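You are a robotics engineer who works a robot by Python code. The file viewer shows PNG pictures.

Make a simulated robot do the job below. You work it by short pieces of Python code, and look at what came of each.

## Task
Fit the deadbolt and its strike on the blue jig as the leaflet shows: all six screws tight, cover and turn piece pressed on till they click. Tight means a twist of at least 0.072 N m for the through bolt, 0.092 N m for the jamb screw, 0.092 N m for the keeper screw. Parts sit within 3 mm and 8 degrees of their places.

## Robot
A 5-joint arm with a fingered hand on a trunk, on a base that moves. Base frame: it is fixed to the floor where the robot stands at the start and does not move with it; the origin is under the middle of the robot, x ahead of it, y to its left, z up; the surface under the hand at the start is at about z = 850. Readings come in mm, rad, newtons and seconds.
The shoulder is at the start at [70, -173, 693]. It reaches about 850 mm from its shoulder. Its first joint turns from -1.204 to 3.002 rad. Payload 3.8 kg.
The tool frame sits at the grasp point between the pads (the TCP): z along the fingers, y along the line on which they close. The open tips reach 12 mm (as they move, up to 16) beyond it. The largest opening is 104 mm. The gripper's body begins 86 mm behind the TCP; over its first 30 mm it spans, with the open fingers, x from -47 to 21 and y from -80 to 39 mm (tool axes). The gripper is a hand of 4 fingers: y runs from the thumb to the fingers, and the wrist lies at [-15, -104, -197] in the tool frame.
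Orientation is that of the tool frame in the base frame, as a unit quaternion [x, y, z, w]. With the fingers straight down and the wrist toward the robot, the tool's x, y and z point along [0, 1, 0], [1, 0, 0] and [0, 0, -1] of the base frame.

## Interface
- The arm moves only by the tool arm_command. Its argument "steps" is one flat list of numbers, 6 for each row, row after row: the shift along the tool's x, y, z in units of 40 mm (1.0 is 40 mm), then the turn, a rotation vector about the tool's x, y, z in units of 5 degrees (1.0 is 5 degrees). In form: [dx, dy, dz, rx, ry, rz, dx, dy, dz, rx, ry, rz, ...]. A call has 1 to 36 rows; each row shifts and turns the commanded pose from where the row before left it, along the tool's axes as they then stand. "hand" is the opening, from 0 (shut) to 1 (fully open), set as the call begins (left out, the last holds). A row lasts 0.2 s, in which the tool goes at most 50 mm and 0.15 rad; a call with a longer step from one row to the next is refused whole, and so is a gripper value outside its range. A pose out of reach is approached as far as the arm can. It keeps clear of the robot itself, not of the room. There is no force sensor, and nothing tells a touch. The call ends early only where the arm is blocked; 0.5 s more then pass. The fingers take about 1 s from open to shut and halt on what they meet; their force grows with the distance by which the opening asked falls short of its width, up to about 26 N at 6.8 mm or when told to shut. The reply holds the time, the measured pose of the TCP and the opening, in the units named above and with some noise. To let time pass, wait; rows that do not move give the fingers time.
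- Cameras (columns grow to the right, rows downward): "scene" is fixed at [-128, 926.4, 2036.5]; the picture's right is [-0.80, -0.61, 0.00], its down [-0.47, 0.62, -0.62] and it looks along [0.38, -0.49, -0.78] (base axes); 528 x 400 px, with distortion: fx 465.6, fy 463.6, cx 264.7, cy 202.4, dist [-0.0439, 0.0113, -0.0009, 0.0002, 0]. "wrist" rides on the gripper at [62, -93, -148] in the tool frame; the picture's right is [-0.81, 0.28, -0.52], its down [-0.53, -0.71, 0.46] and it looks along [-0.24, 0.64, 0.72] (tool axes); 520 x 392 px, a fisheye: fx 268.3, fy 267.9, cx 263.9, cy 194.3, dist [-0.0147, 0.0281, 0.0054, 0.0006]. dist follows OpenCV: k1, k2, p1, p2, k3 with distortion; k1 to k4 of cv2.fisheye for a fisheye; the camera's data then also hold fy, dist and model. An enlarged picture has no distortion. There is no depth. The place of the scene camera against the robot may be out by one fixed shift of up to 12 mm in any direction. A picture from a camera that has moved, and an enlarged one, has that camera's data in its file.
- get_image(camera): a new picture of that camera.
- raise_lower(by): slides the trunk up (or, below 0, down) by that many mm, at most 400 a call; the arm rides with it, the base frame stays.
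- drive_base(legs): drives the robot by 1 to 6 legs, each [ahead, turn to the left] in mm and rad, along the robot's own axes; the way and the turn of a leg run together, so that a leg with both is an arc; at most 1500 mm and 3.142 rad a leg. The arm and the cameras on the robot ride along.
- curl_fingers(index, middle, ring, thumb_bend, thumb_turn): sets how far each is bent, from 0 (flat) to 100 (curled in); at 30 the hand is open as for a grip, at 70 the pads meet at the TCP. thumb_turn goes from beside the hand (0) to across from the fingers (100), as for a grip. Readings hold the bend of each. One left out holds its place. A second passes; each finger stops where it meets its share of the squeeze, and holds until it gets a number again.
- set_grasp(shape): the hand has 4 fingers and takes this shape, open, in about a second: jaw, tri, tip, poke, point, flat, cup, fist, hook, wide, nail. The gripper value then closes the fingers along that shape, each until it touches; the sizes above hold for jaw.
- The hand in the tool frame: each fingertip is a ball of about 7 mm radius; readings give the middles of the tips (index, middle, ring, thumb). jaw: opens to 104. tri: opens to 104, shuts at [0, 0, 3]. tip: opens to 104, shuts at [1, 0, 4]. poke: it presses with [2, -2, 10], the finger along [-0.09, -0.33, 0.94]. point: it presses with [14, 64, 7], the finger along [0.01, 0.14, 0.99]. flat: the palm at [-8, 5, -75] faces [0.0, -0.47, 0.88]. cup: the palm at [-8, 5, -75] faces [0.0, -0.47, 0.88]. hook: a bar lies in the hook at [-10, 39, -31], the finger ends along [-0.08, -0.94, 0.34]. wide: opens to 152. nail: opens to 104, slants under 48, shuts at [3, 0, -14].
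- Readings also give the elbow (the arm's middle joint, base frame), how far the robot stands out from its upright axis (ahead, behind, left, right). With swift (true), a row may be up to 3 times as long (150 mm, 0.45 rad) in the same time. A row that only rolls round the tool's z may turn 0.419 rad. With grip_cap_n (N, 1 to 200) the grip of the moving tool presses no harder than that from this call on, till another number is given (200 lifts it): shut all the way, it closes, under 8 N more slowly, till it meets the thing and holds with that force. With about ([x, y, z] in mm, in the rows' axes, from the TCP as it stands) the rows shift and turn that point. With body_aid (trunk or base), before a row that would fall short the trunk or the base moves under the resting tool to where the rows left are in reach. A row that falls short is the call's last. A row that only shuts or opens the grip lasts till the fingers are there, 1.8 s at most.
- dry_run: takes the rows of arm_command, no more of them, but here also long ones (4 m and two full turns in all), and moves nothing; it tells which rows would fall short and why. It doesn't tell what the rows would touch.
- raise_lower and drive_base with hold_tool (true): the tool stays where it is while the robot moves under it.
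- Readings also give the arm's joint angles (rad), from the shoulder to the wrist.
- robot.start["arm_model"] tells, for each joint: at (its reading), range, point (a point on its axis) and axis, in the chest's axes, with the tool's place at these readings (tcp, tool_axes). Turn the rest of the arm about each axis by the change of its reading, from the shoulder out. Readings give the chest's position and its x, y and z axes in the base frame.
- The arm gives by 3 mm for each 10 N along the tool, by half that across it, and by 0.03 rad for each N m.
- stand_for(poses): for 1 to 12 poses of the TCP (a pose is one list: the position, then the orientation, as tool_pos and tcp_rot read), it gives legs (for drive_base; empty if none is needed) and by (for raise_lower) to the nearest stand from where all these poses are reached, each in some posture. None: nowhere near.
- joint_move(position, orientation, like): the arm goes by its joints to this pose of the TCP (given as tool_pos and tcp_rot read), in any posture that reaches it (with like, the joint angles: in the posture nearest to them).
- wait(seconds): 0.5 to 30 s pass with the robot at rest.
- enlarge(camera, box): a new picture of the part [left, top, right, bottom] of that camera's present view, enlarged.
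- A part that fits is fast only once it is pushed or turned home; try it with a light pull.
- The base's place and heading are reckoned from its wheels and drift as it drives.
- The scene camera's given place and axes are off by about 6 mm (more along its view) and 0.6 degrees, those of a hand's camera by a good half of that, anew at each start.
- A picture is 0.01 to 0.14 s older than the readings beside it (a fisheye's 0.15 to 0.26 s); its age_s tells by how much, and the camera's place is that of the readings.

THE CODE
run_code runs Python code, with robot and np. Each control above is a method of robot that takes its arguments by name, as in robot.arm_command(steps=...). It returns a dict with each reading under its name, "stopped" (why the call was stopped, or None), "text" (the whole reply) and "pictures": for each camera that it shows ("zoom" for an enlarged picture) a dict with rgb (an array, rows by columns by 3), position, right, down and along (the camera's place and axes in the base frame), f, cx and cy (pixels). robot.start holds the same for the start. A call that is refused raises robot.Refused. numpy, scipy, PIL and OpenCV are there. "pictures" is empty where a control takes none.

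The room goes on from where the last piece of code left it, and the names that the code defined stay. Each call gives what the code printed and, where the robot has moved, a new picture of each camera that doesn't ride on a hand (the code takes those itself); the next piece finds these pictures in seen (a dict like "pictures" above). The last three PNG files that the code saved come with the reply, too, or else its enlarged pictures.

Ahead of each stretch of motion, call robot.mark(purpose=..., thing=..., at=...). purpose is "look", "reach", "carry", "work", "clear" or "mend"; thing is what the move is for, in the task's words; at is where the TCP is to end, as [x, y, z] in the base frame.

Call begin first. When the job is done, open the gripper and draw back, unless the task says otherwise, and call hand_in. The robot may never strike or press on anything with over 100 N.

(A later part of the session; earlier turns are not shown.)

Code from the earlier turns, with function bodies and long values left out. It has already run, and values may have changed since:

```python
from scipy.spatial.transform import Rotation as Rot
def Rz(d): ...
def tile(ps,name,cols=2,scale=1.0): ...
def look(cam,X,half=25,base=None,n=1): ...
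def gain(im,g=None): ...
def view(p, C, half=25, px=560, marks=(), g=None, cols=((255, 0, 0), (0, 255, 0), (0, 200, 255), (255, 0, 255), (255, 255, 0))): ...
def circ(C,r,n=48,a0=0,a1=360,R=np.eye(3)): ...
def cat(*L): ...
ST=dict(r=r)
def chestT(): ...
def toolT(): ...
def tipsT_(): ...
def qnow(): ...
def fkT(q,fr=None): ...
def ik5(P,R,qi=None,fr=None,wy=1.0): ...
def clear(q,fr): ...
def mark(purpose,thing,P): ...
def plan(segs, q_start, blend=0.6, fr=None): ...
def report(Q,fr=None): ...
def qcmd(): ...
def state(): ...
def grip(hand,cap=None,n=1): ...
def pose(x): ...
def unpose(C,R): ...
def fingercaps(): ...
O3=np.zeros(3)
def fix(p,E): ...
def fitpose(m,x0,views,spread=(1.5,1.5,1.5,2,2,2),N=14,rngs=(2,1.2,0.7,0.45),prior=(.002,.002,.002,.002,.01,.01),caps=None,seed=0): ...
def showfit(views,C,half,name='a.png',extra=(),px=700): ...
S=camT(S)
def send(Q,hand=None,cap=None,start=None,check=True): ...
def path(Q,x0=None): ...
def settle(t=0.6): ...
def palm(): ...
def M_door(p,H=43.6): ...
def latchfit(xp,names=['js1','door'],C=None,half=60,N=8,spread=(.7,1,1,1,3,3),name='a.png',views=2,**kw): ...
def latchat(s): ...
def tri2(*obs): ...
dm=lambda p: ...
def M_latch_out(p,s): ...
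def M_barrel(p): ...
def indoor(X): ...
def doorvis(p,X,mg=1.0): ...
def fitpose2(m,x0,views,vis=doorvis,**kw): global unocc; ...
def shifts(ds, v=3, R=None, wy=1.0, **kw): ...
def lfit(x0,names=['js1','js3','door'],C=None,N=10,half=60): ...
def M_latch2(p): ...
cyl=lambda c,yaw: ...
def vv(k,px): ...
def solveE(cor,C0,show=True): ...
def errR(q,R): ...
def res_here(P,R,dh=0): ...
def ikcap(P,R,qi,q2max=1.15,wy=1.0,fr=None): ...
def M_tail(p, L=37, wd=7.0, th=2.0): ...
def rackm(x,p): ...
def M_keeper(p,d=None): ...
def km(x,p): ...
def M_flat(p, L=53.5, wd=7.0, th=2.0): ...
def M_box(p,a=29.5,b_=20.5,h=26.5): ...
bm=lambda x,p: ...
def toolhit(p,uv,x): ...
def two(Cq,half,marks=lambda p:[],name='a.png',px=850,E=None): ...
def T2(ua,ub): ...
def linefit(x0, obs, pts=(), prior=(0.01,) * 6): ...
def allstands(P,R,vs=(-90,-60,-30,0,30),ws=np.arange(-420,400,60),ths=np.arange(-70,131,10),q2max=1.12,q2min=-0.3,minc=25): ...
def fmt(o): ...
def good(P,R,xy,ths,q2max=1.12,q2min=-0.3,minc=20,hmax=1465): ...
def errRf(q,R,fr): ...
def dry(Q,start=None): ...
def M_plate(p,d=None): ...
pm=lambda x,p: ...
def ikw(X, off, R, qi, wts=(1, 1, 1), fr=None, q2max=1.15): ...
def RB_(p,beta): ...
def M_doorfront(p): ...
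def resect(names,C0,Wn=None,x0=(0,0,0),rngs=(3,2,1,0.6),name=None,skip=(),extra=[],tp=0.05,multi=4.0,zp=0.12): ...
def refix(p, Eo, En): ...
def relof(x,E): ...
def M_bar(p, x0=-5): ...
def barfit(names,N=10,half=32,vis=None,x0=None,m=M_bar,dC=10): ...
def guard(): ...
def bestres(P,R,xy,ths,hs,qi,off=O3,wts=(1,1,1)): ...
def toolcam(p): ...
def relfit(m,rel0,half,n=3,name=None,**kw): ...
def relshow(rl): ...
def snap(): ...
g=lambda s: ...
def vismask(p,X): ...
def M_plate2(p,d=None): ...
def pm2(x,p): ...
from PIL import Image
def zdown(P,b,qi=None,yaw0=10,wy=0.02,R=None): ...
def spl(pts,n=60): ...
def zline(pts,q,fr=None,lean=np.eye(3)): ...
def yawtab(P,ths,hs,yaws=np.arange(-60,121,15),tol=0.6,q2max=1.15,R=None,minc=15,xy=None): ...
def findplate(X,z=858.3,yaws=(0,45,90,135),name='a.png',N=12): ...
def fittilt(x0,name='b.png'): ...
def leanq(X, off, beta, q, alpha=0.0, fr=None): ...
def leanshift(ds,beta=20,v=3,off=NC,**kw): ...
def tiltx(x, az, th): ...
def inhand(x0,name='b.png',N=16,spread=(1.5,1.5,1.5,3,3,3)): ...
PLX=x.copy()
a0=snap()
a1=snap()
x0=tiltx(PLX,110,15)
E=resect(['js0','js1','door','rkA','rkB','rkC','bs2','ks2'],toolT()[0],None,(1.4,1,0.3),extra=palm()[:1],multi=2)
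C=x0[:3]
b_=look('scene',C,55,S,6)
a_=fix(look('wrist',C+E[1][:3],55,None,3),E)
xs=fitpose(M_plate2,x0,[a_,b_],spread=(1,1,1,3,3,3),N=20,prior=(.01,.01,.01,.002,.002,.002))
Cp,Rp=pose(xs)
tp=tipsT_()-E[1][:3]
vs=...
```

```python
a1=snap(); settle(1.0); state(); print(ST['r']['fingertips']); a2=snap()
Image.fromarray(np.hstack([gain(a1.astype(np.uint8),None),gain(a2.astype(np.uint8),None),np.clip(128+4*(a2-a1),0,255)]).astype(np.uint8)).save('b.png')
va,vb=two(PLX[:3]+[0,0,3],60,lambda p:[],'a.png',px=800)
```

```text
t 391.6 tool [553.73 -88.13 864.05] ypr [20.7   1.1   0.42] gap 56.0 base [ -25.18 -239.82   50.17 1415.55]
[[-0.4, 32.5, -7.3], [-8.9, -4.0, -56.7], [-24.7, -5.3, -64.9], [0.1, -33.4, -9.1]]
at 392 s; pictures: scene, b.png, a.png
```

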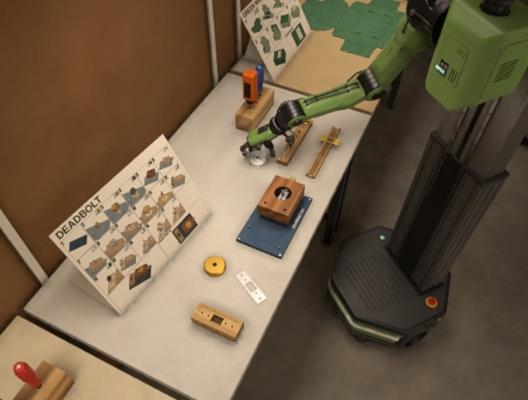

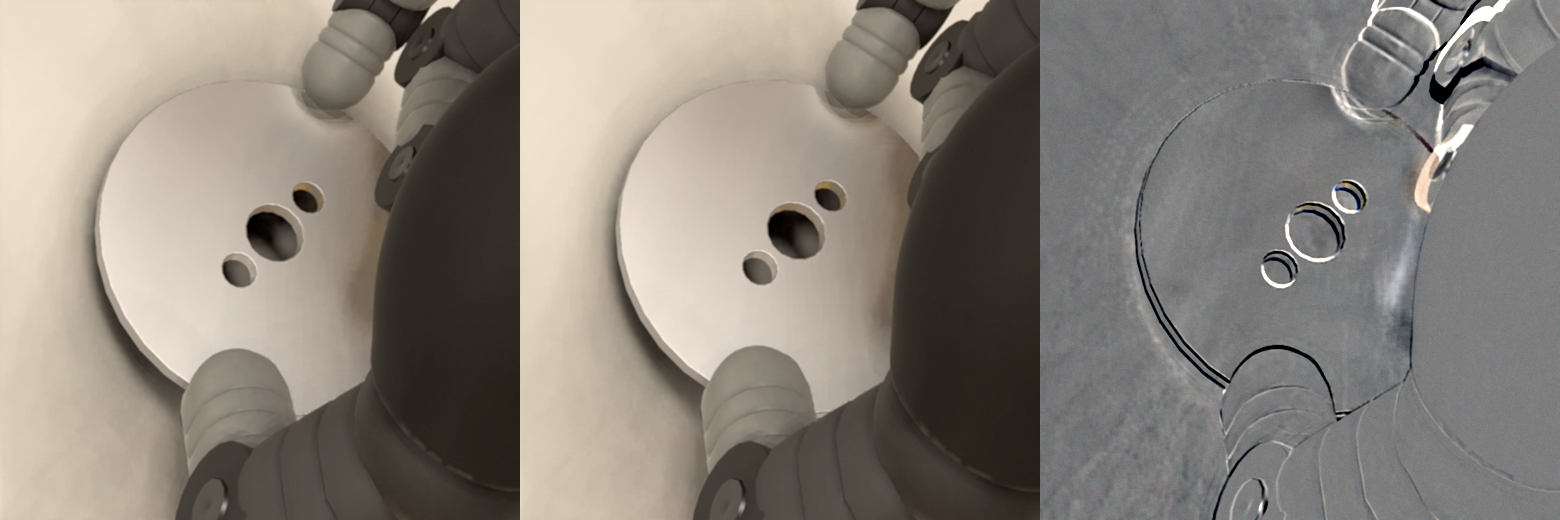

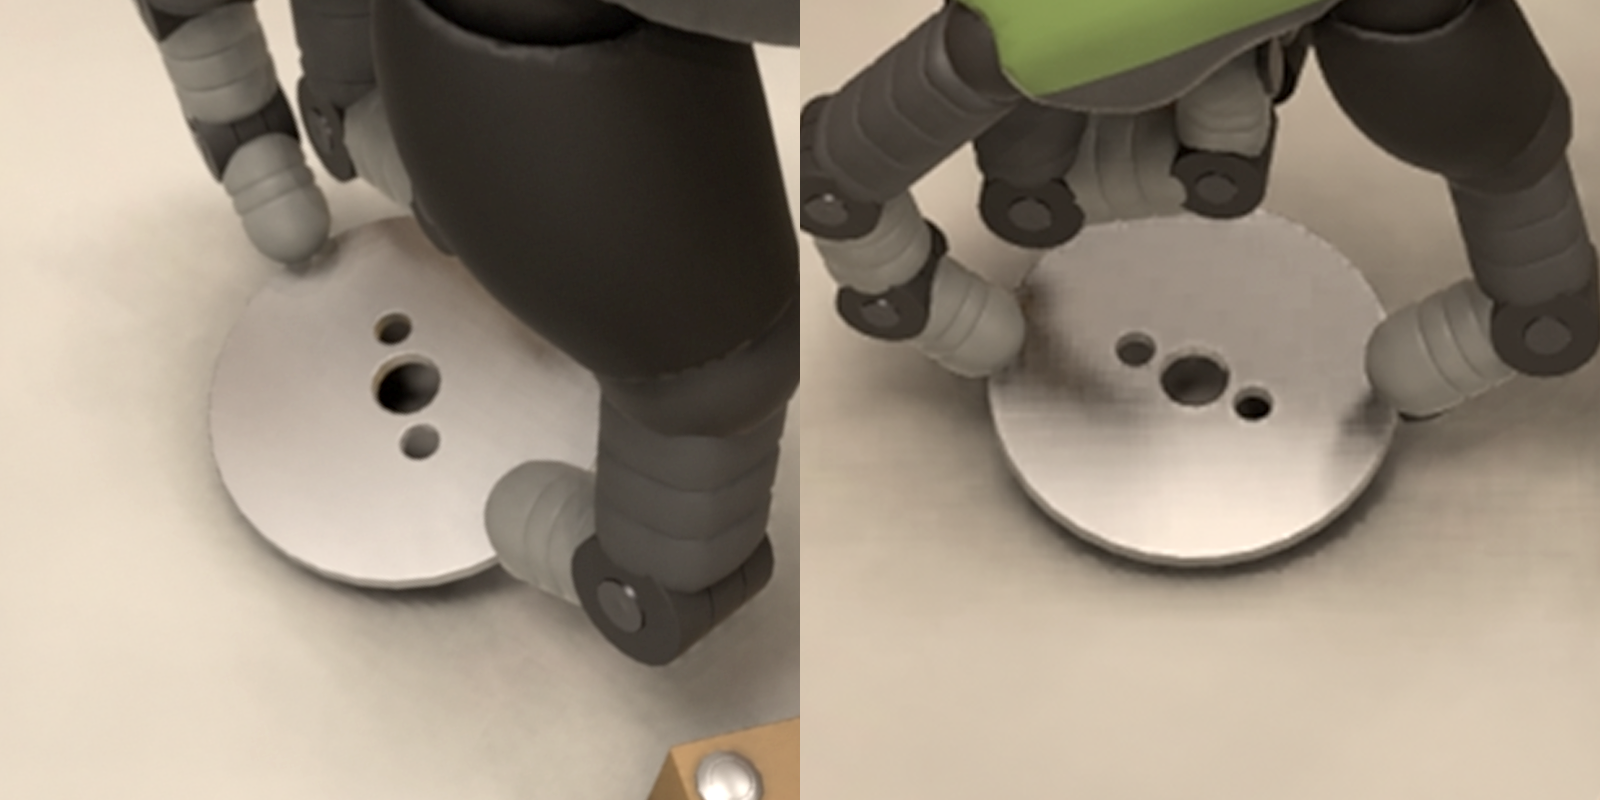

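```python
mark('carry','mounting plate',[553,-87,880])
shifts([[0,0,14]],v=7,wy=0.03); print(ST['cmd'][0],ST['r']['fingertips'],ST['r']['bend'])
a3=snap()
Image.fromarray(np.hstack([gain(a2.astype(np.uint8),None),gain(a3.astype(np.uint8),None),np.clip(128+4*(a3-a2),0,255)]).astype(np.uint8)).save('b.png')
va,vb=two(PLX[:3]+[0,0,17],60,lambda p:[],'a.png',px=800)
```

```text
t 392.4 tool [552.41 -88.08 877.85] ypr [19.77  1.1   0.57] gap 56.0 base [ -25.09 -239.83   50.17 1415.55]
[553.846 -87.391 879.9  ] [[-0.4, 32.5, -7.3], [-8.8, -2.4, -58.0], [-24.3, -4.5, -66.1], [0.1, -33.4, -9.1]] [56.0, 100.0, 100.0, 38.0, 100.0]
at 392 s; pictures: scene, b.png, a.png
```

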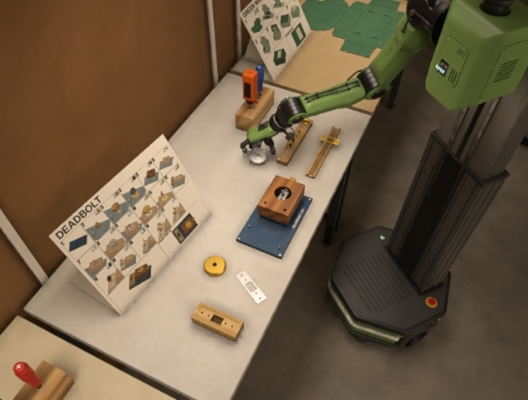

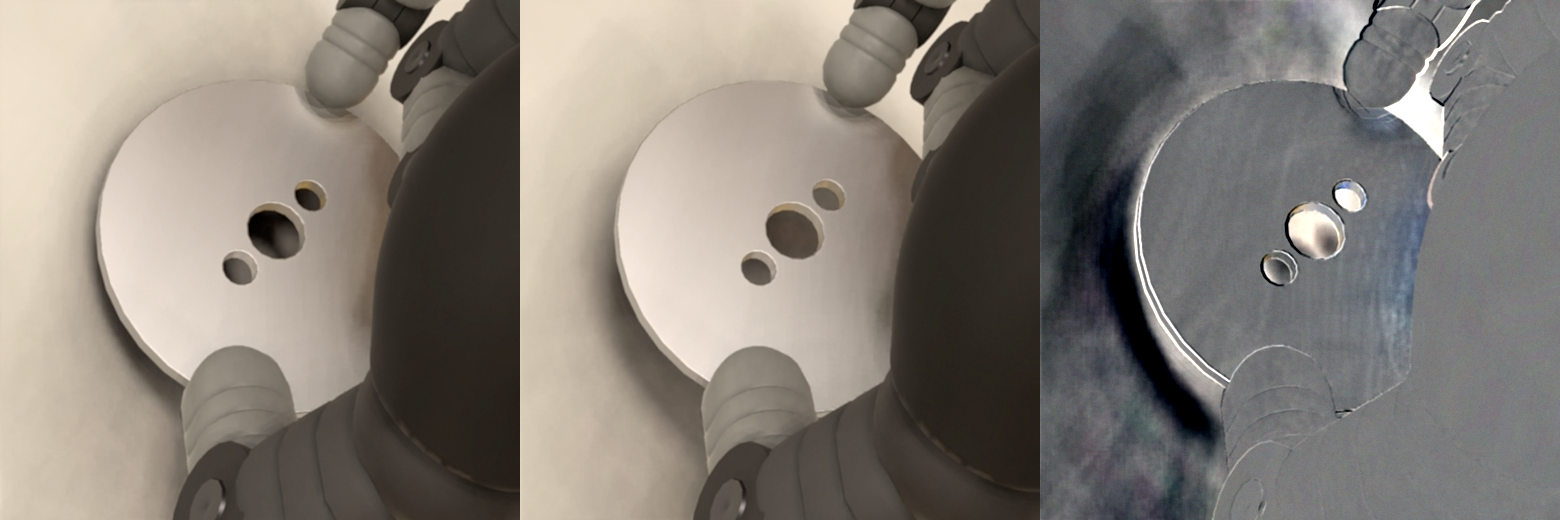

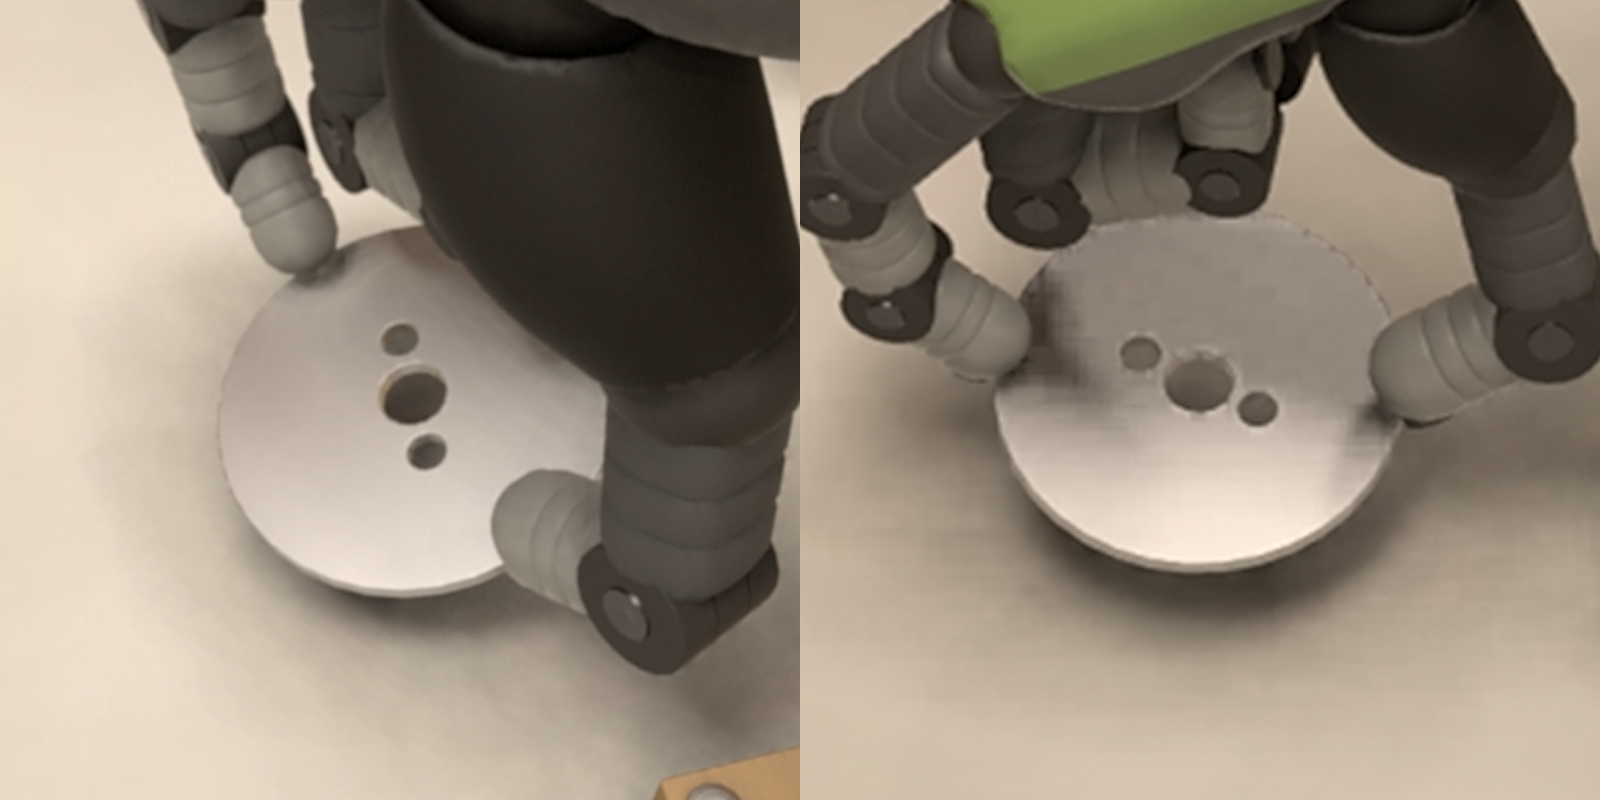

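```python
P,R=toolT(); x0=unpose(P+R@np.array([0,0,-1.]),Rot.from_rotvec(R[:,1]*np.radians(-11)).as_matrix()@Rz(-2)); print(x0)
n0=R.T@pose(x0)[1][:,2]; print(n0)
if n0[0]<0: x0=unpose(P+R@np.array([0,0,-1.]),Rot.from_rotvec(R[:,1]*np.radians(11)).as_matrix()@Rz(-2))
xw,rel=inhand(x0,N=24)
E=resect(['js0','js1','door','rkA','rkB','rkC','bs2','ks2'],toolT()[0],None,(1.4,1,0.3),extra=palm()[:1],multi=2); ST['E']=E
C=xw[:3]-E[1][:3]; b_=look('scene',C,55,S,6)
xs=fitpose(M_plate2,np.r_[C,xw[3:]],[b_],spread=(1,1,1,3,3,3),N=16,prior=(.02,.02,.02,.002,.002,.002)); showfit([b_],C,45,'a.png'); print(xw,xs)
```

```text
[552.395 -88.085 878.85   -2.57  -10.371  -3.679]
[ 0.194  0.021 -0.981]
  score 0.689 [555.84 -89.   876.4   -4.23 -13.89  -7.45]
  score 0.689 [555.52 -89.19 876.85  -5.12 -14.02  -7.29]
  score 0.688 [555.75 -89.08 876.54  -4.78 -14.42  -7.26]
centre in tool [-2.   2.9  1.5] normal in tool [15.5 -1.2]
  tip z 8.3 r 29.8  tip z 55.6 r 23.0  tip z 59.2 r 40.2  tip z 11.5 r 36.1
resect [ 1.6   0.72  3.    0.01  0.01 -0.44] scores [0.6, 0.6, 0.59, 0.59] {'js0': 0.7, 'rkA': 0.51}
  score 0.650 [556.34 -95.45 870.48  -3.   -13.59  -6.49]
  score 0.649 [556.73 -96.14 869.8   -3.64 -13.97  -6.73]
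  score 0.646 [554.83 -92.54 873.76   0.85  -7.54 -10.69]
[555.84  -89.002 876.4    -4.229 -13.887  -7.45 ] [556.344 -95.452 870.483  -3.    -13.592  -6.494]
at 392 s; pictures: b.png, a.png
```

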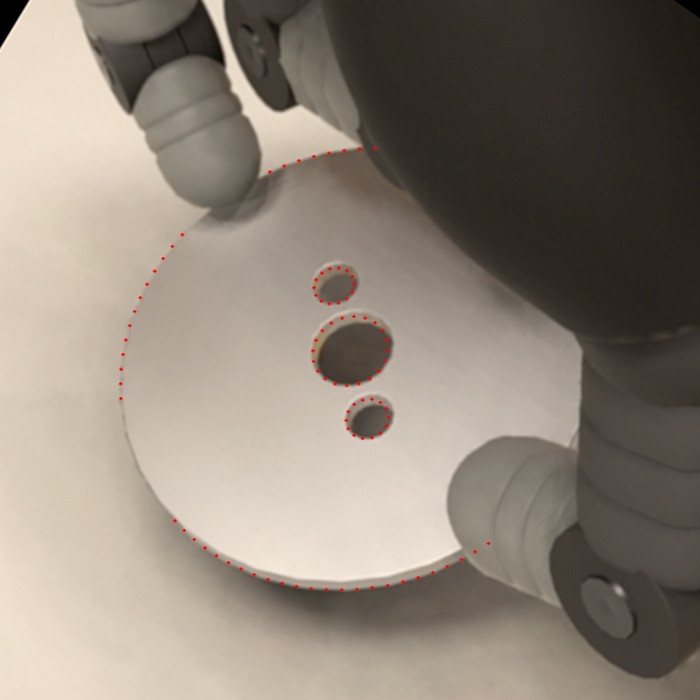

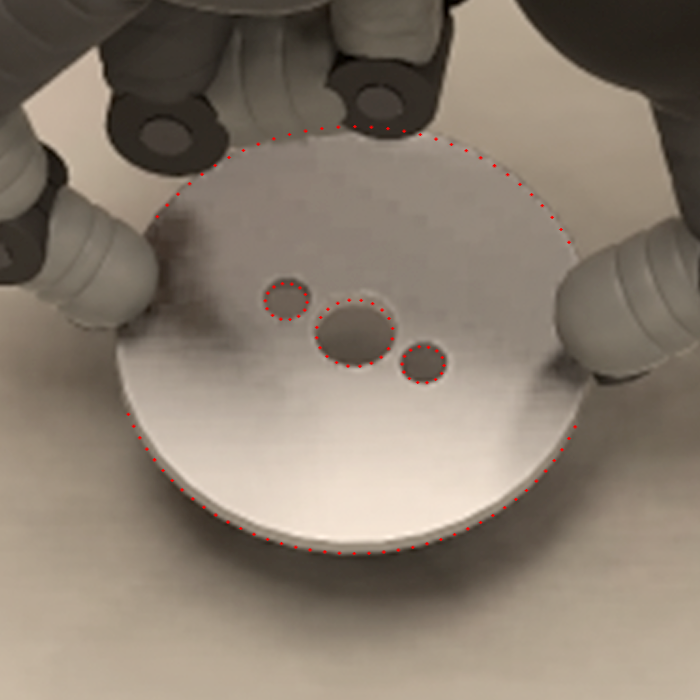

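```python
def leanpath(pts,betas,q,off=O3,alpha=-1.0,n=50,fr=None):
    W=spl(pts,n); t=np.linspace(0,1,n+1)[1:]; o=[]
    for X,tt in zip(W,t):
        s=tt*tt*(3-2*tt); q,y=leanq(X,off,betas[0]+(betas[1]-betas[0])*s,q,alpha=alpha,fr=fr); o.append(q)
    return o
PO=np.array([0,-0.5,-2.5]); qc=qcmd(); Pc,Rc_=ST['cmd']; X0=Pc+Rc_@PO
Qs=leanpath([X0,[540,-76,915],[487,-22,955],[432,32,966],[391.5,73,961]],(0,15),qc,PO)
Q=plan([(Qs,24)],qc,blend=0.4); report(Q); path(Q); print(dry(Q))
for be in (15,5,-5,-15,-20): q,y=leanq([391,72,935],PO,be,Q[-1],alpha=-1); print(be,round(y,1),q.round(2),clear(q,chestT()))
```

```text
rows 13 clear (86, 'table') end [391.6  73.8 958.6] [35.35 -7.79 12.65] [ 0.03 -0.05  1.88 -1.2   0.33]
[[551.  -85.9 887.1  19.6   0.9   0.4   0.4]
 [544.  -79.1 905.   19.4   0.8   0.9   0.4]
 [533.7 -68.8 922.   19.4   0.4   1.8   0.4]
 [520.8 -55.6 934.7  20.1  -0.1   3.2   0.3]
 [506.4 -40.8 944.   21.1  -0.8   4.7   0.3]
 [491.4 -25.5 950.8  22.4  -1.6   6.4   0.3]
 [475.8 -10.  956.3  23.7  -2.5   8.    0.2]
 [460.    5.5 960.4  25.2  -3.5   9.6   0.2]
 [444.   21.2 962.8  26.9  -4.5  11.    0.1]
 [427.9  37.  963.3  28.9  -5.6  12.1   0.1]
 [412.1  53.  961.9  31.3  -6.6  12.7   0. ]
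 [397.8  67.4 959.7  34.   -7.5  12.8  -0. ]
 [391.6  73.8 958.6  35.4  -7.8  12.7  -0.1]]
every row is in reach
15 35.2 [ 0.01 -0.05  1.81 -1.11  0.33] (128, 'table')
5 48.8 [ 0.05 -0.07  1.79 -1.18  0.03] (131, 'table')
-5 63.3 [ 0.06 -0.09  1.79 -1.18 -0.28] (131, 'table')
-15 76.4 [ 0.04 -0.11  1.8  -1.14 -0.58] (129, 'table')
-20 81.9 [ 0.02 -0.12  1.81 -1.1  -0.72] (128, 'table')
at 392 s; pictures: scene
```

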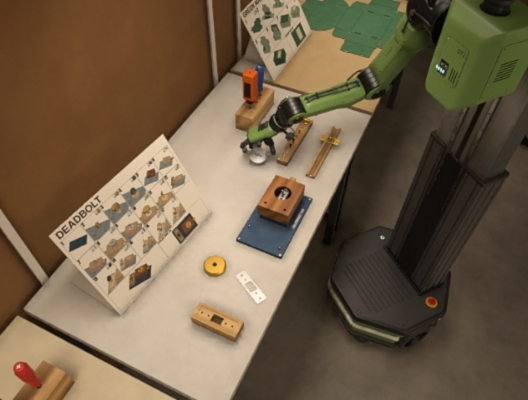

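```python
mark('carry','mounting plate',fkT(Q[-1])[0])
send(Q); print(ST['r']['fingertips'])
E=resect(['js0','js1','js2','js3','door','doorF'],toolT()[0],None,(0,1,0.8),extra=palm()[:1],multi=3,name='b.png'); ST['E']=E
va,vb=two(np.array([391,72,948.]),60,lambda p:[],'a.png',px=800)
```

```text
t 395.3 tool [391.82  74.88 959.45] ypr [35.41 -7.74 12.73] gap 56.0 base [ -25.22 -239.5    50.17 1415.55]
[[-0.4, 32.5, -7.3], [-8.8, -2.4, -58.0], [-24.3, -4.5, -66.1], [-0.4, -33.7, -8.8]]
resect [0.25 3.71 1.22 0.07 0.09 0.04] scores [0.74, 0.74, 0.74, 0.74] {'js2': 0.71, 'js3': 0.79, 'door': 0.71}
at 395 s; pictures: scene, b.png, a.png
```

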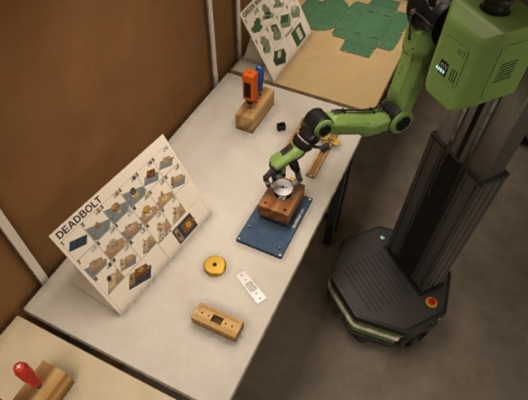

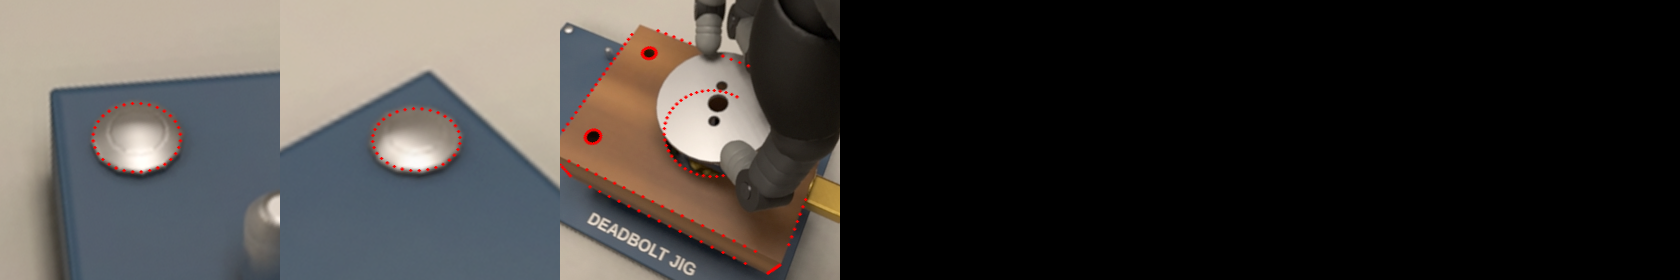

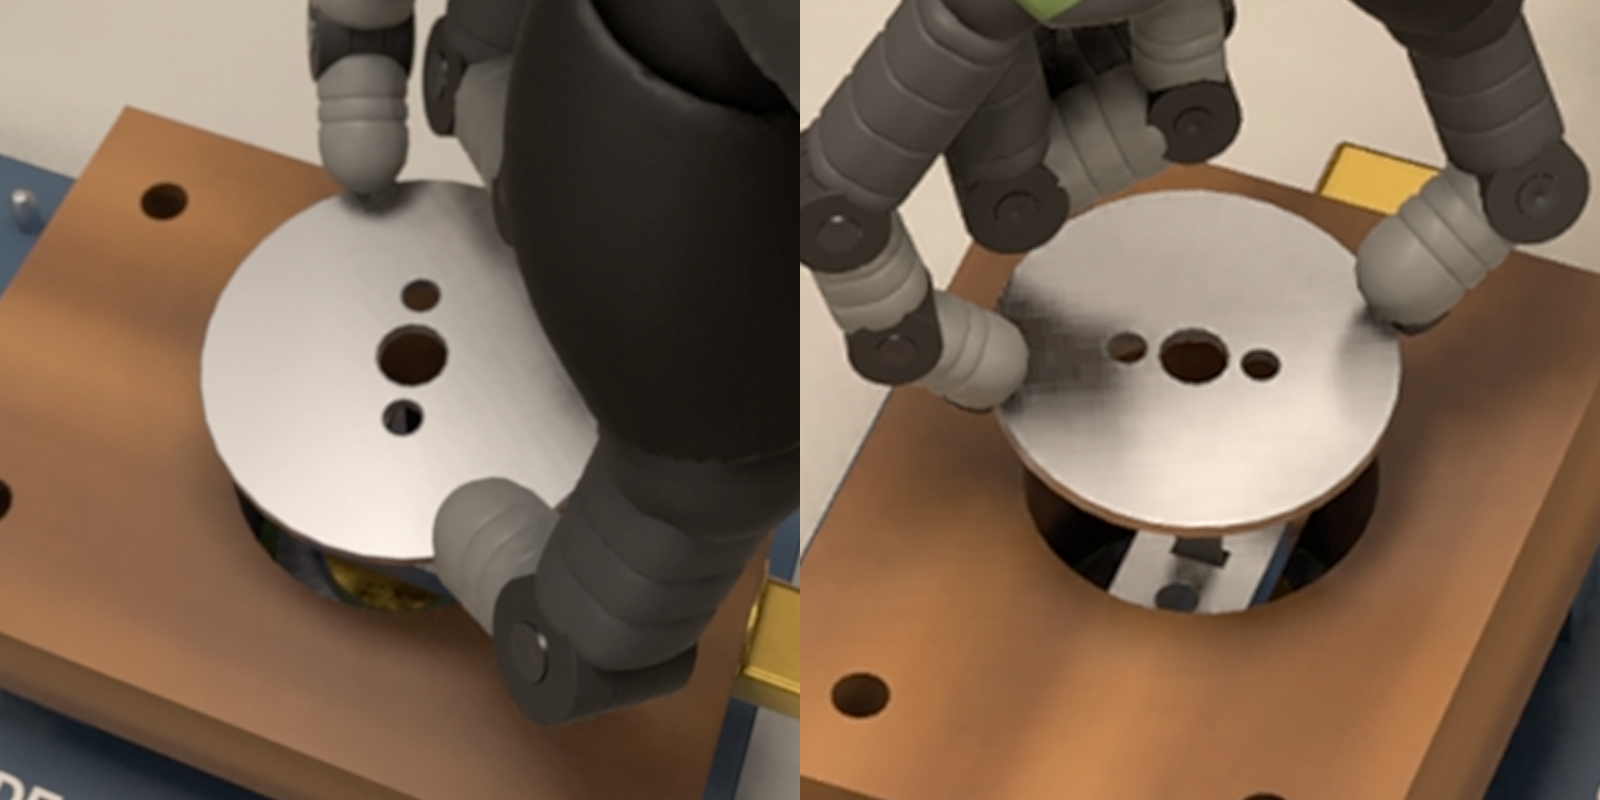

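```python
def M_plate3(p):
    az=np.degrees(np.arctan2(p['position'][1],p['position'][0]))
    return cat(circ([0,0,-0.15],30.95,40,az+100,az+260),circ([0,0,-2.8],31.0,40,az-70,az+70),circ([0,0,-0.2],4.95,20),circ([10,0,-0.2],2.7,14),circ([-10,0,-0.2],2.7,14))
Xc,e=tri2((va,(412,355)),(vb,(1195-800,355))); print(Xc,e)
h1,e1=tri2((va,(421,295)),(vb,(1127-800,346))); h2,e2=tri2((va,(403,417)),(vb,(1261-800,364))); print(h1,h2,e1,e2, np.degrees(np.arctan2(*(h1-h2)[1::-1])))
a_=fix(look('wrist',Xc+E[1][:3],55,None,3),E); b_=look('scene',Xc,55,S,6)
xs=fitpose(M_plate3,[*Xc,12,-7,-5],[a_,b_],spread=(0.7,0.7,0.7,3,5,5),N=24,prior=(.01,.01,.01,.002,.002,.002)); showfit([a_,b_],Xc,45,'b.png')
Cp,Rp=pose(xs); print('tilt',np.degrees(np.arccos(Rp[2,2])),'normal',np.degrees(Rp[:2,2]),'in tool',toolT()[1].T@(Cp-toolT()[0]+E[1][:3]),np.degrees(toolT()[1].T@Rp[:,2]))
```

```text
[392.676  71.184 957.482] [np.float64(0.8193542109249378), np.float64(0.8193542109248504)]
[402.552  73.595 958.031] [383.084  68.787 956.771] [np.float64(0.7564581698645767), np.float64(0.7564581698645891)] [np.float64(0.8332277479625603), np.float64(0.8332277479626882)] 13.873263675972982
  score 0.711 [393.57  71.14 957.29  13.99  -2.72  -3.82]
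  score 0.709 [393.63  71.14 957.28  13.23  -3.03  -4.23]
  score 0.707 [393.58  71.17 957.52  12.77  -2.6   -4.06]
tilt 4.686172896329151 normal [-3.817  2.709] in tool [-1.399  1.602  0.632] [ 19.076  -0.489 -54.025]
at 395 s; pictures: b.png
```

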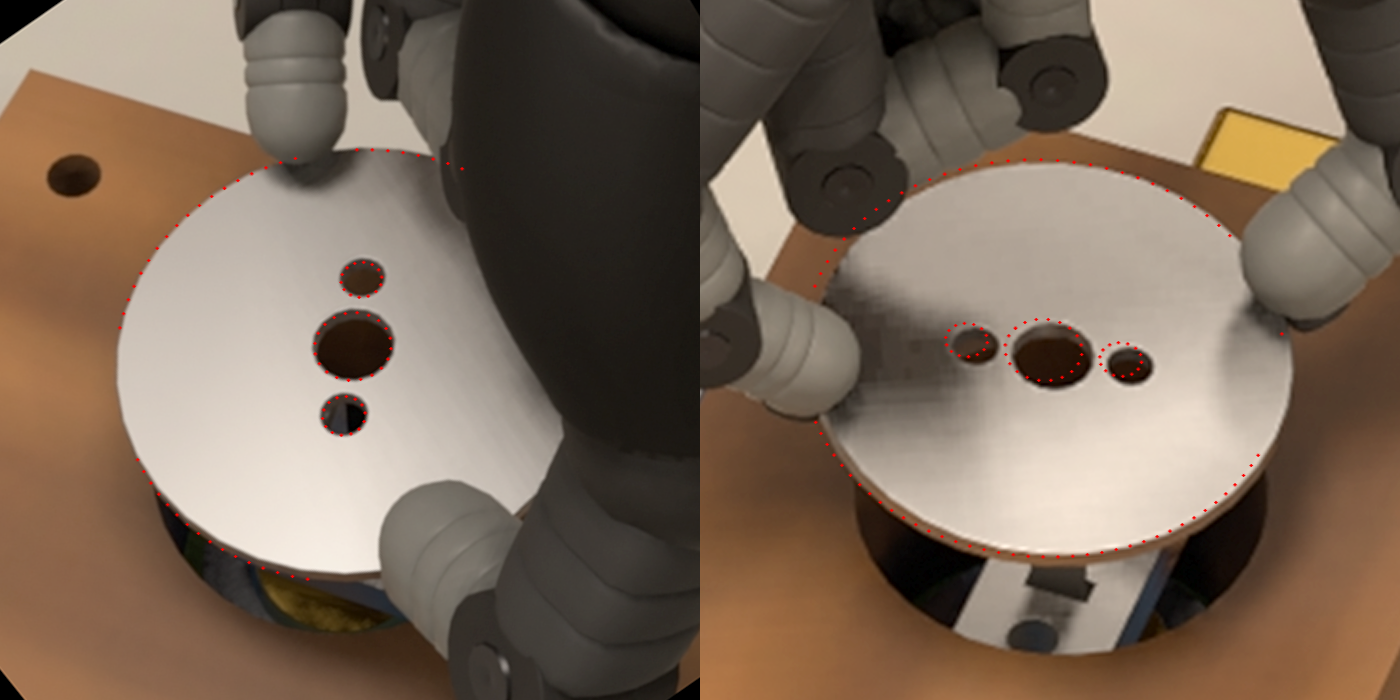

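```python
def M_bore(p):
    az=np.degrees(np.arctan2(p['position'][1],p['position'][0]))
    return circ([0,0,0],26.9,40,az-75,az+75)
def lateral(p,X): 
    d=np.array([390.8,72.2])-p['position'][:2]; d/=np.linalg.norm(d); return np.array([d[1],-d[0]])
rows=[]
for cam in ('wrist','scene'):
    p=fix(look('wrist',np.array([391,72,945.])+E[1][:3],55,None,1),E) if cam=='wrist' else look('scene',np.array([391,72,945.]),50,S,6)
    xb=fitpose(M_bore,[390.8,72.2,930.8,0,0,0],[p],spread=(1,1,0,0,0,0),N=8,prior=(.002,.002,50,50,50,50),caps=fingercaps()); mb=ST['mod']
    xp=fitpose(M_plate3,[392.7,71.2,957.4,*xs[3:]],[p],spread=(1,1,0,2,2,2),N=12,prior=(.002,.002,50,.002,.002,.002)); mp=ST['mod']
    l=lateral(p,xp); print(cam,'bore',xb[:2],'plate',xp,'lat dir',l.round(2),'offset',(xp[:2]-xb[:2])@l); rows.append((l,(xp[:2]-xb[:2])@l,view(p,[391,72,945],45,700,marks=[mb(p)[0],mp(p)[0]]),xp[:2]-xb[:2],p))
print('offset',np.linalg.solve([r[0] for r in rows],[r[1] for r in rows]),[r[3] for r in rows]); tile([r[2] for r in rows],'a.png',2)
```

```text
score 0.584 [390.79  71.91 930.8   -0.    -0.    -0.  ]
  score 0.584 [390.79  71.91 930.8   -0.    -0.    -0.  ]
  score 0.572 [390.87  72.03 930.8    0.     0.    -0.  ]
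  score 0.943 [394.15  71.23 957.4   13.93  -3.95  -3.26]
  score 0.943 [394.13  71.22 957.4   14.15  -3.83  -3.13]
  score 0.942 [394.15  71.28 957.4   13.48  -4.11  -3.26]
wrist bore [390.785  71.912] plate [394.149  71.232 957.4    13.934  -3.948  -3.263] lat dir [ 0.37 -0.93] offset 1.876128039003218
  score 0.865 [390.62  72.45 930.8    0.    -0.    -0.  ]
  score 0.865 [390.63  72.46 930.8    0.    -0.    -0.  ]
  score 0.865 [390.62  72.45 930.8   -0.    -0.    -0.  ]
  score 0.819 [392.38  71.63 957.4   11.25  -3.16  -0.38]
  score 0.817 [392.36  71.68 957.4   10.69  -3.23  -0.23]
  score 0.805 [392.27  71.61 957.4   10.94  -3.24   0.05]
scene bore [390.623  72.45 ] plate [392.384  71.626 957.4    11.247  -3.165  -0.376] lat dir [-0.93 -0.36] offset -1.3493343908050575
offset [ 1.925 -1.253] [array([ 3.364, -0.68 ]), array([ 1.761, -0.824])]
at 395 s; pictures: a.png
```

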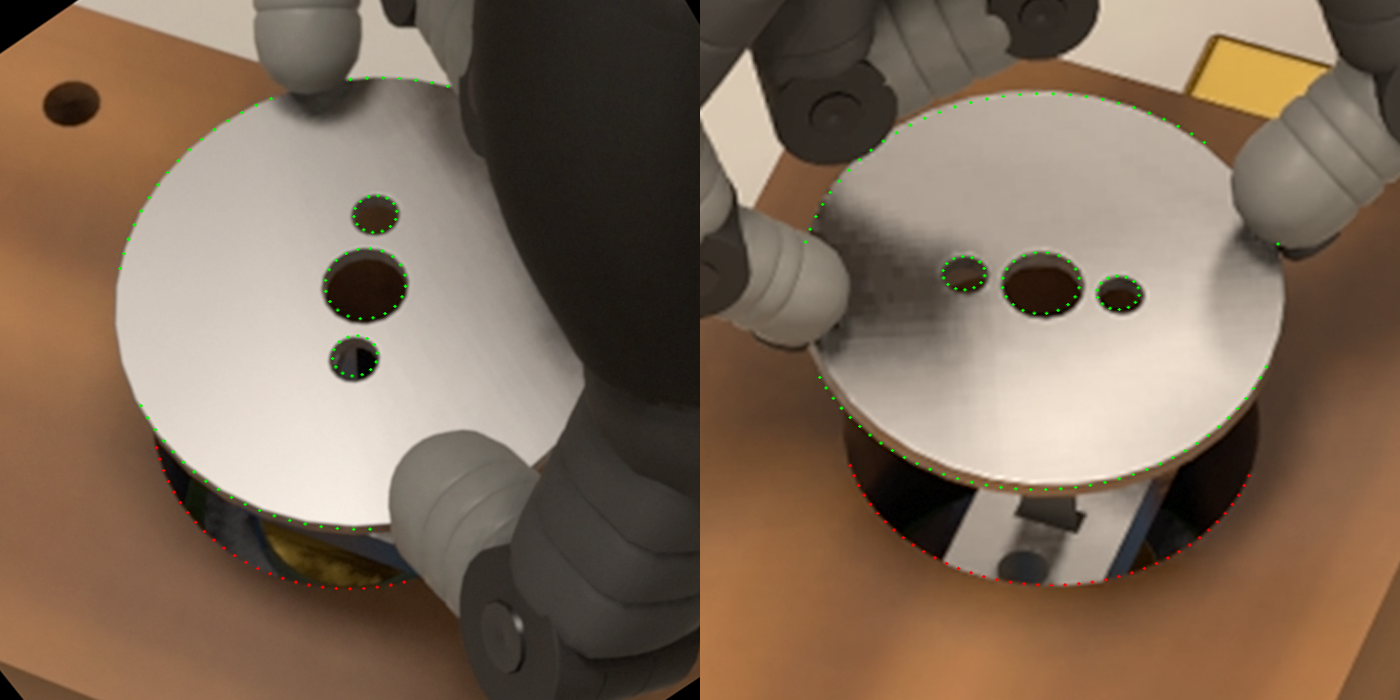

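```python
def lshift(ds,beta,v=3,off=PO,alpha=-1.0,**kw):
    Pc,Rc_=ST['cmd']; q=ik5(Pc,Rc_,qnow()); X=Pc+Rc_@off; Q=[]
    for d in ds:
        d=np.asarray(d,float); n=max(int(np.ceil(np.linalg.norm(d)/v)),1)
        for i in range(n): X=X+d/n; q,y=leanq(X,off,beta,q,alpha=alpha); Q.append(q)
    return send(np.array(Q),**kw)
def plateoff(z,x0):
    rows=[]
    import io,contextlib
    for cam in ('wrist','scene'):
        p=fix(look('wrist',np.array([391,72,z-5])+ST['E'][1][:3],55,None,1),ST['E']) if cam=='wrist' else look('scene',np.array([391,72,z-5]),50,S,6)
        with contextlib.redirect_stdout(io.StringIO()):
            xp=fitpose(M_plate3,[391,72.2,z,*x0],[p],spread=(1.5,1.5,0,2,2,2),N=14,prior=(.002,.002,50,.002,.002,.002)); mp=ST['mod']
            if cam=='wrist':
                xd_=fitpose(lambda p:cat(circ([30.0,50,0],3.3,12)),[390.8,72.2,930.8,0,0,0],[p],N=1) if False else None
        l=lateral(p,xp); rows.append((l,(xp[:2]-[390.8,72.2])@l,view(p,[391,72,z-3],42,800,marks=[mp(p)[0]]))); print(cam,xp.round(2))
    o=np.linalg.solve([r[0] for r in rows],[r[1] for r in rows]); print('offset',o.round(2)); tile([r[2] for r in rows],'a.png',2); return o
qc=qcmd(); mark('carry','mounting plate',[390,75,948])
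lshift([[-2.1,1.5,-3],[0,0,-7]],15,v=3.5)
E=resect(['js0','js1','js2','js3','door','doorF'],toolT()[0],None,E[1][:3],extra=palm()[:1],multi=0); ST['E']=E
o=plateoff(948.3,xs[3:])
```

```text
t 396.5 tool [387.09  76.23 949.15] ypr [35.66 -7.86 12.76] gap 56.0 base [ -25.14 -239.62   50.17 1415.55]
resect [ 1.32  2.37  1.14  0.05  0.08 -0.2 ] scores [0.73] {'js2': 0.72, 'js3': 0.79, 'door': 0.68}
wrist [388.82  73.35 948.3   14.04  -3.99  -3.6 ]
scene [388.6   72.7  948.3   18.25  -1.43  -3.29]
offset [-2.39  1.  ]
at 397 s; pictures: scene, a.png
```

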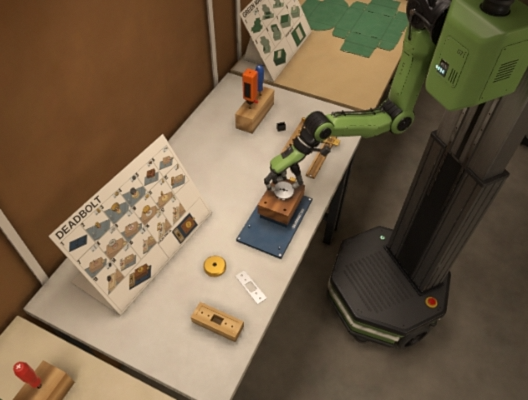

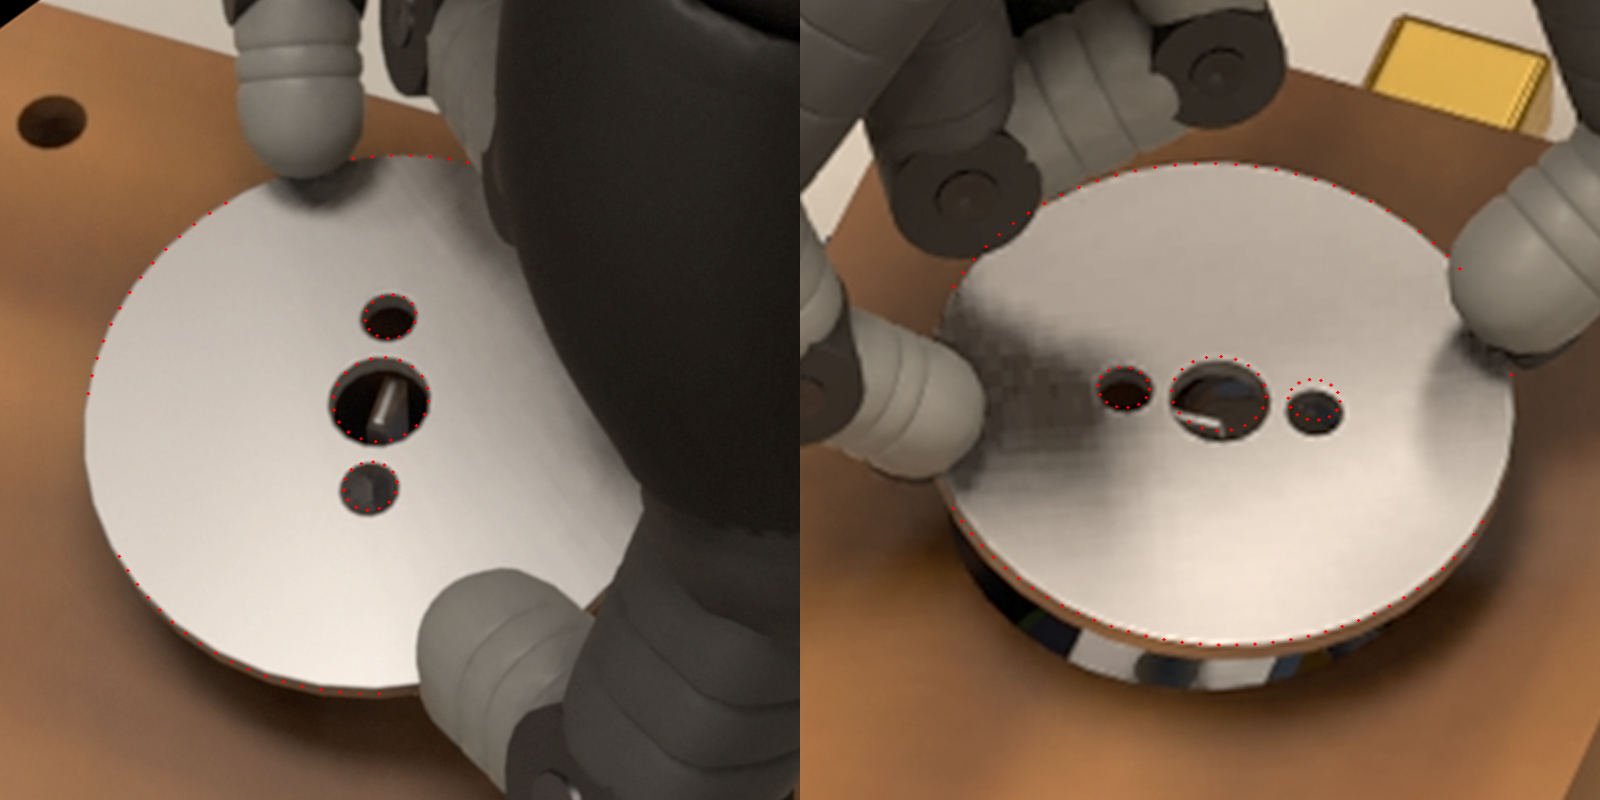

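```python
print(ST['cmd'][0]); lshift([[2.3,-0.7,-0.3],O3+1e-3],15,v=2.5); print(ST['cmd'][0])
E=resect(['js0','js1','js2','js3','door','doorF'],toolT()[0],None,E[1][:3],extra=palm()[:1],multi=0); ST['E']=E
o=plateoff(948,xs[3:])
```

```text
[389.7    75.231 948.788]
t 397.1 tool [391.15  75.12 947.15] ypr [35.3  -7.91 12.85] gap 55.7 base [ -25.07 -239.74   50.17 1415.55]
[392.006  74.532 948.489]
resect [ 2.73  1.2   1.67  0.09  0.1  -0.33] scores [0.48] {'js2': 0.42, 'js3': 0.36, 'door': 0.66}
wrist [389.32  73.41 948.    13.39  -4.44  -3.64]
scene [390.78  72.86 948.    16.28  -1.29  -2.79]
offset [-0.38  1.61]
at 397 s; pictures: scene, a.png
```

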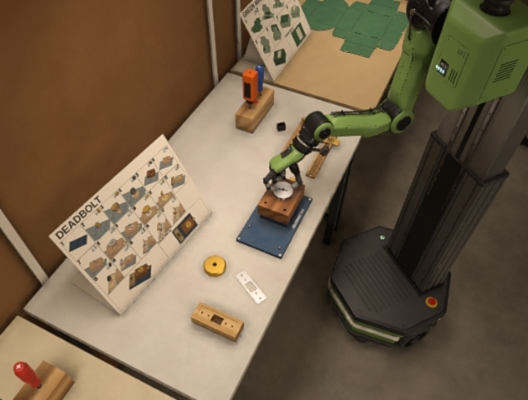

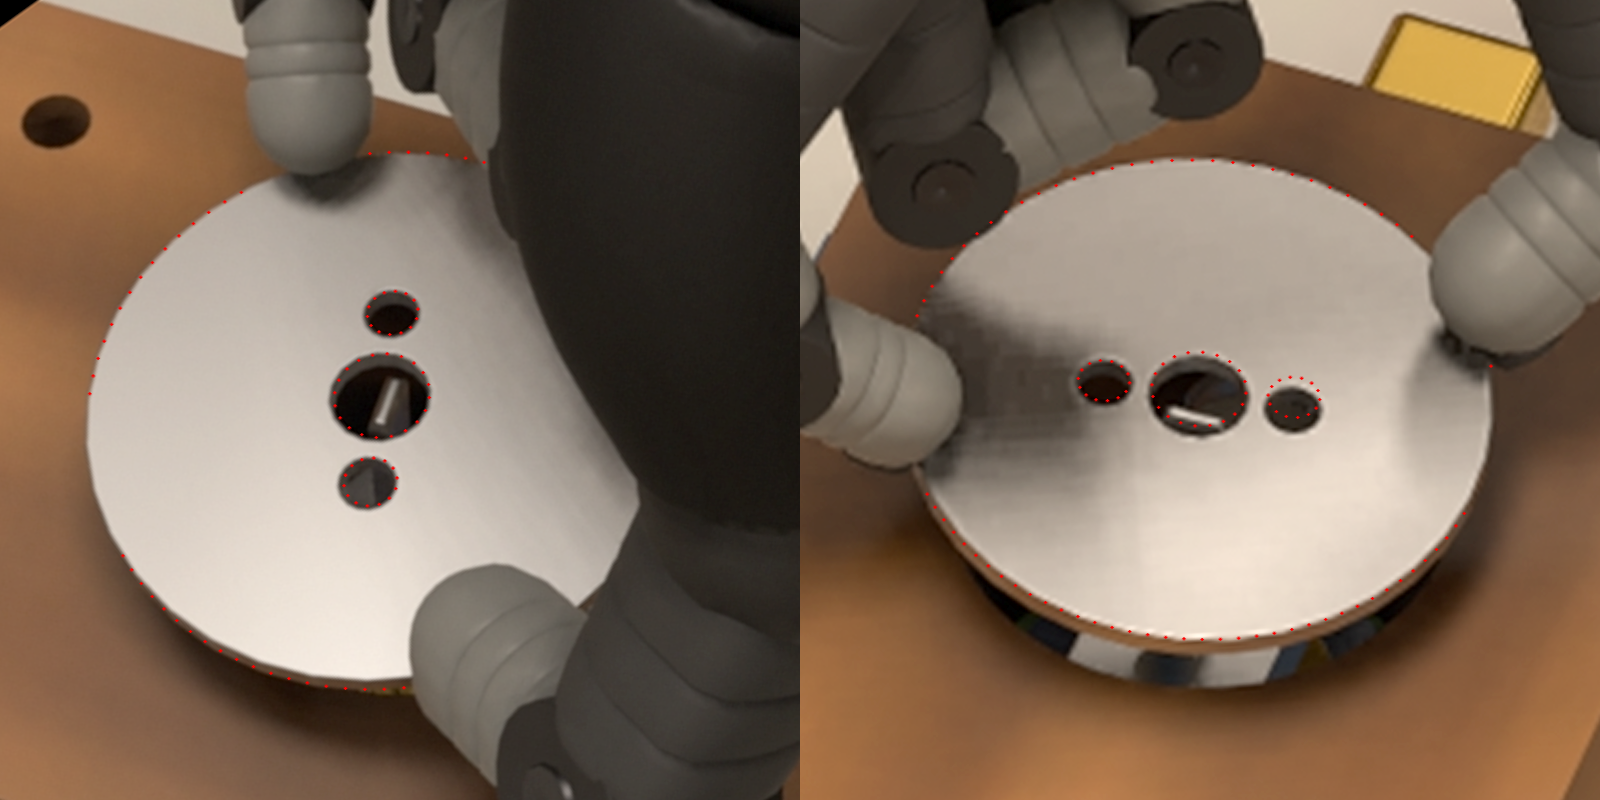

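```python
lshift([[0.2,-1.1,-3],[0,0,-3.5]],15,v=3.5); print(ST['cmd'][0])
E=resect(['js0','js1','js2','js3','door','doorF'],toolT()[0],None,(1.3,2.2,1.2),extra=palm()[:1],multi=2); ST['E']=E
o=plateoff(941.3,xs[3:])
```

```text
t 397.7 tool [391.31  73.35 941.25] ypr [35.15 -7.9  12.86] gap 55.7 base [ -25.28 -239.8    50.17 1415.55]
[392.208  73.432 941.989]
resect [ 1.39  2.   -1.13  0.    0.07 -0.25] scores [0.74, 0.74, 0.74, 0.74] {'js2': 0.71, 'js3': 0.8, 'door': 0.71}
wrist [392.29  73.04 941.3   11.35  -4.2   -5.38]
scene [390.87  72.02 941.3   12.14  -3.97  -4.1 ]
offset [-0.08  0.23]
at 398 s; pictures: scene, a.png
```

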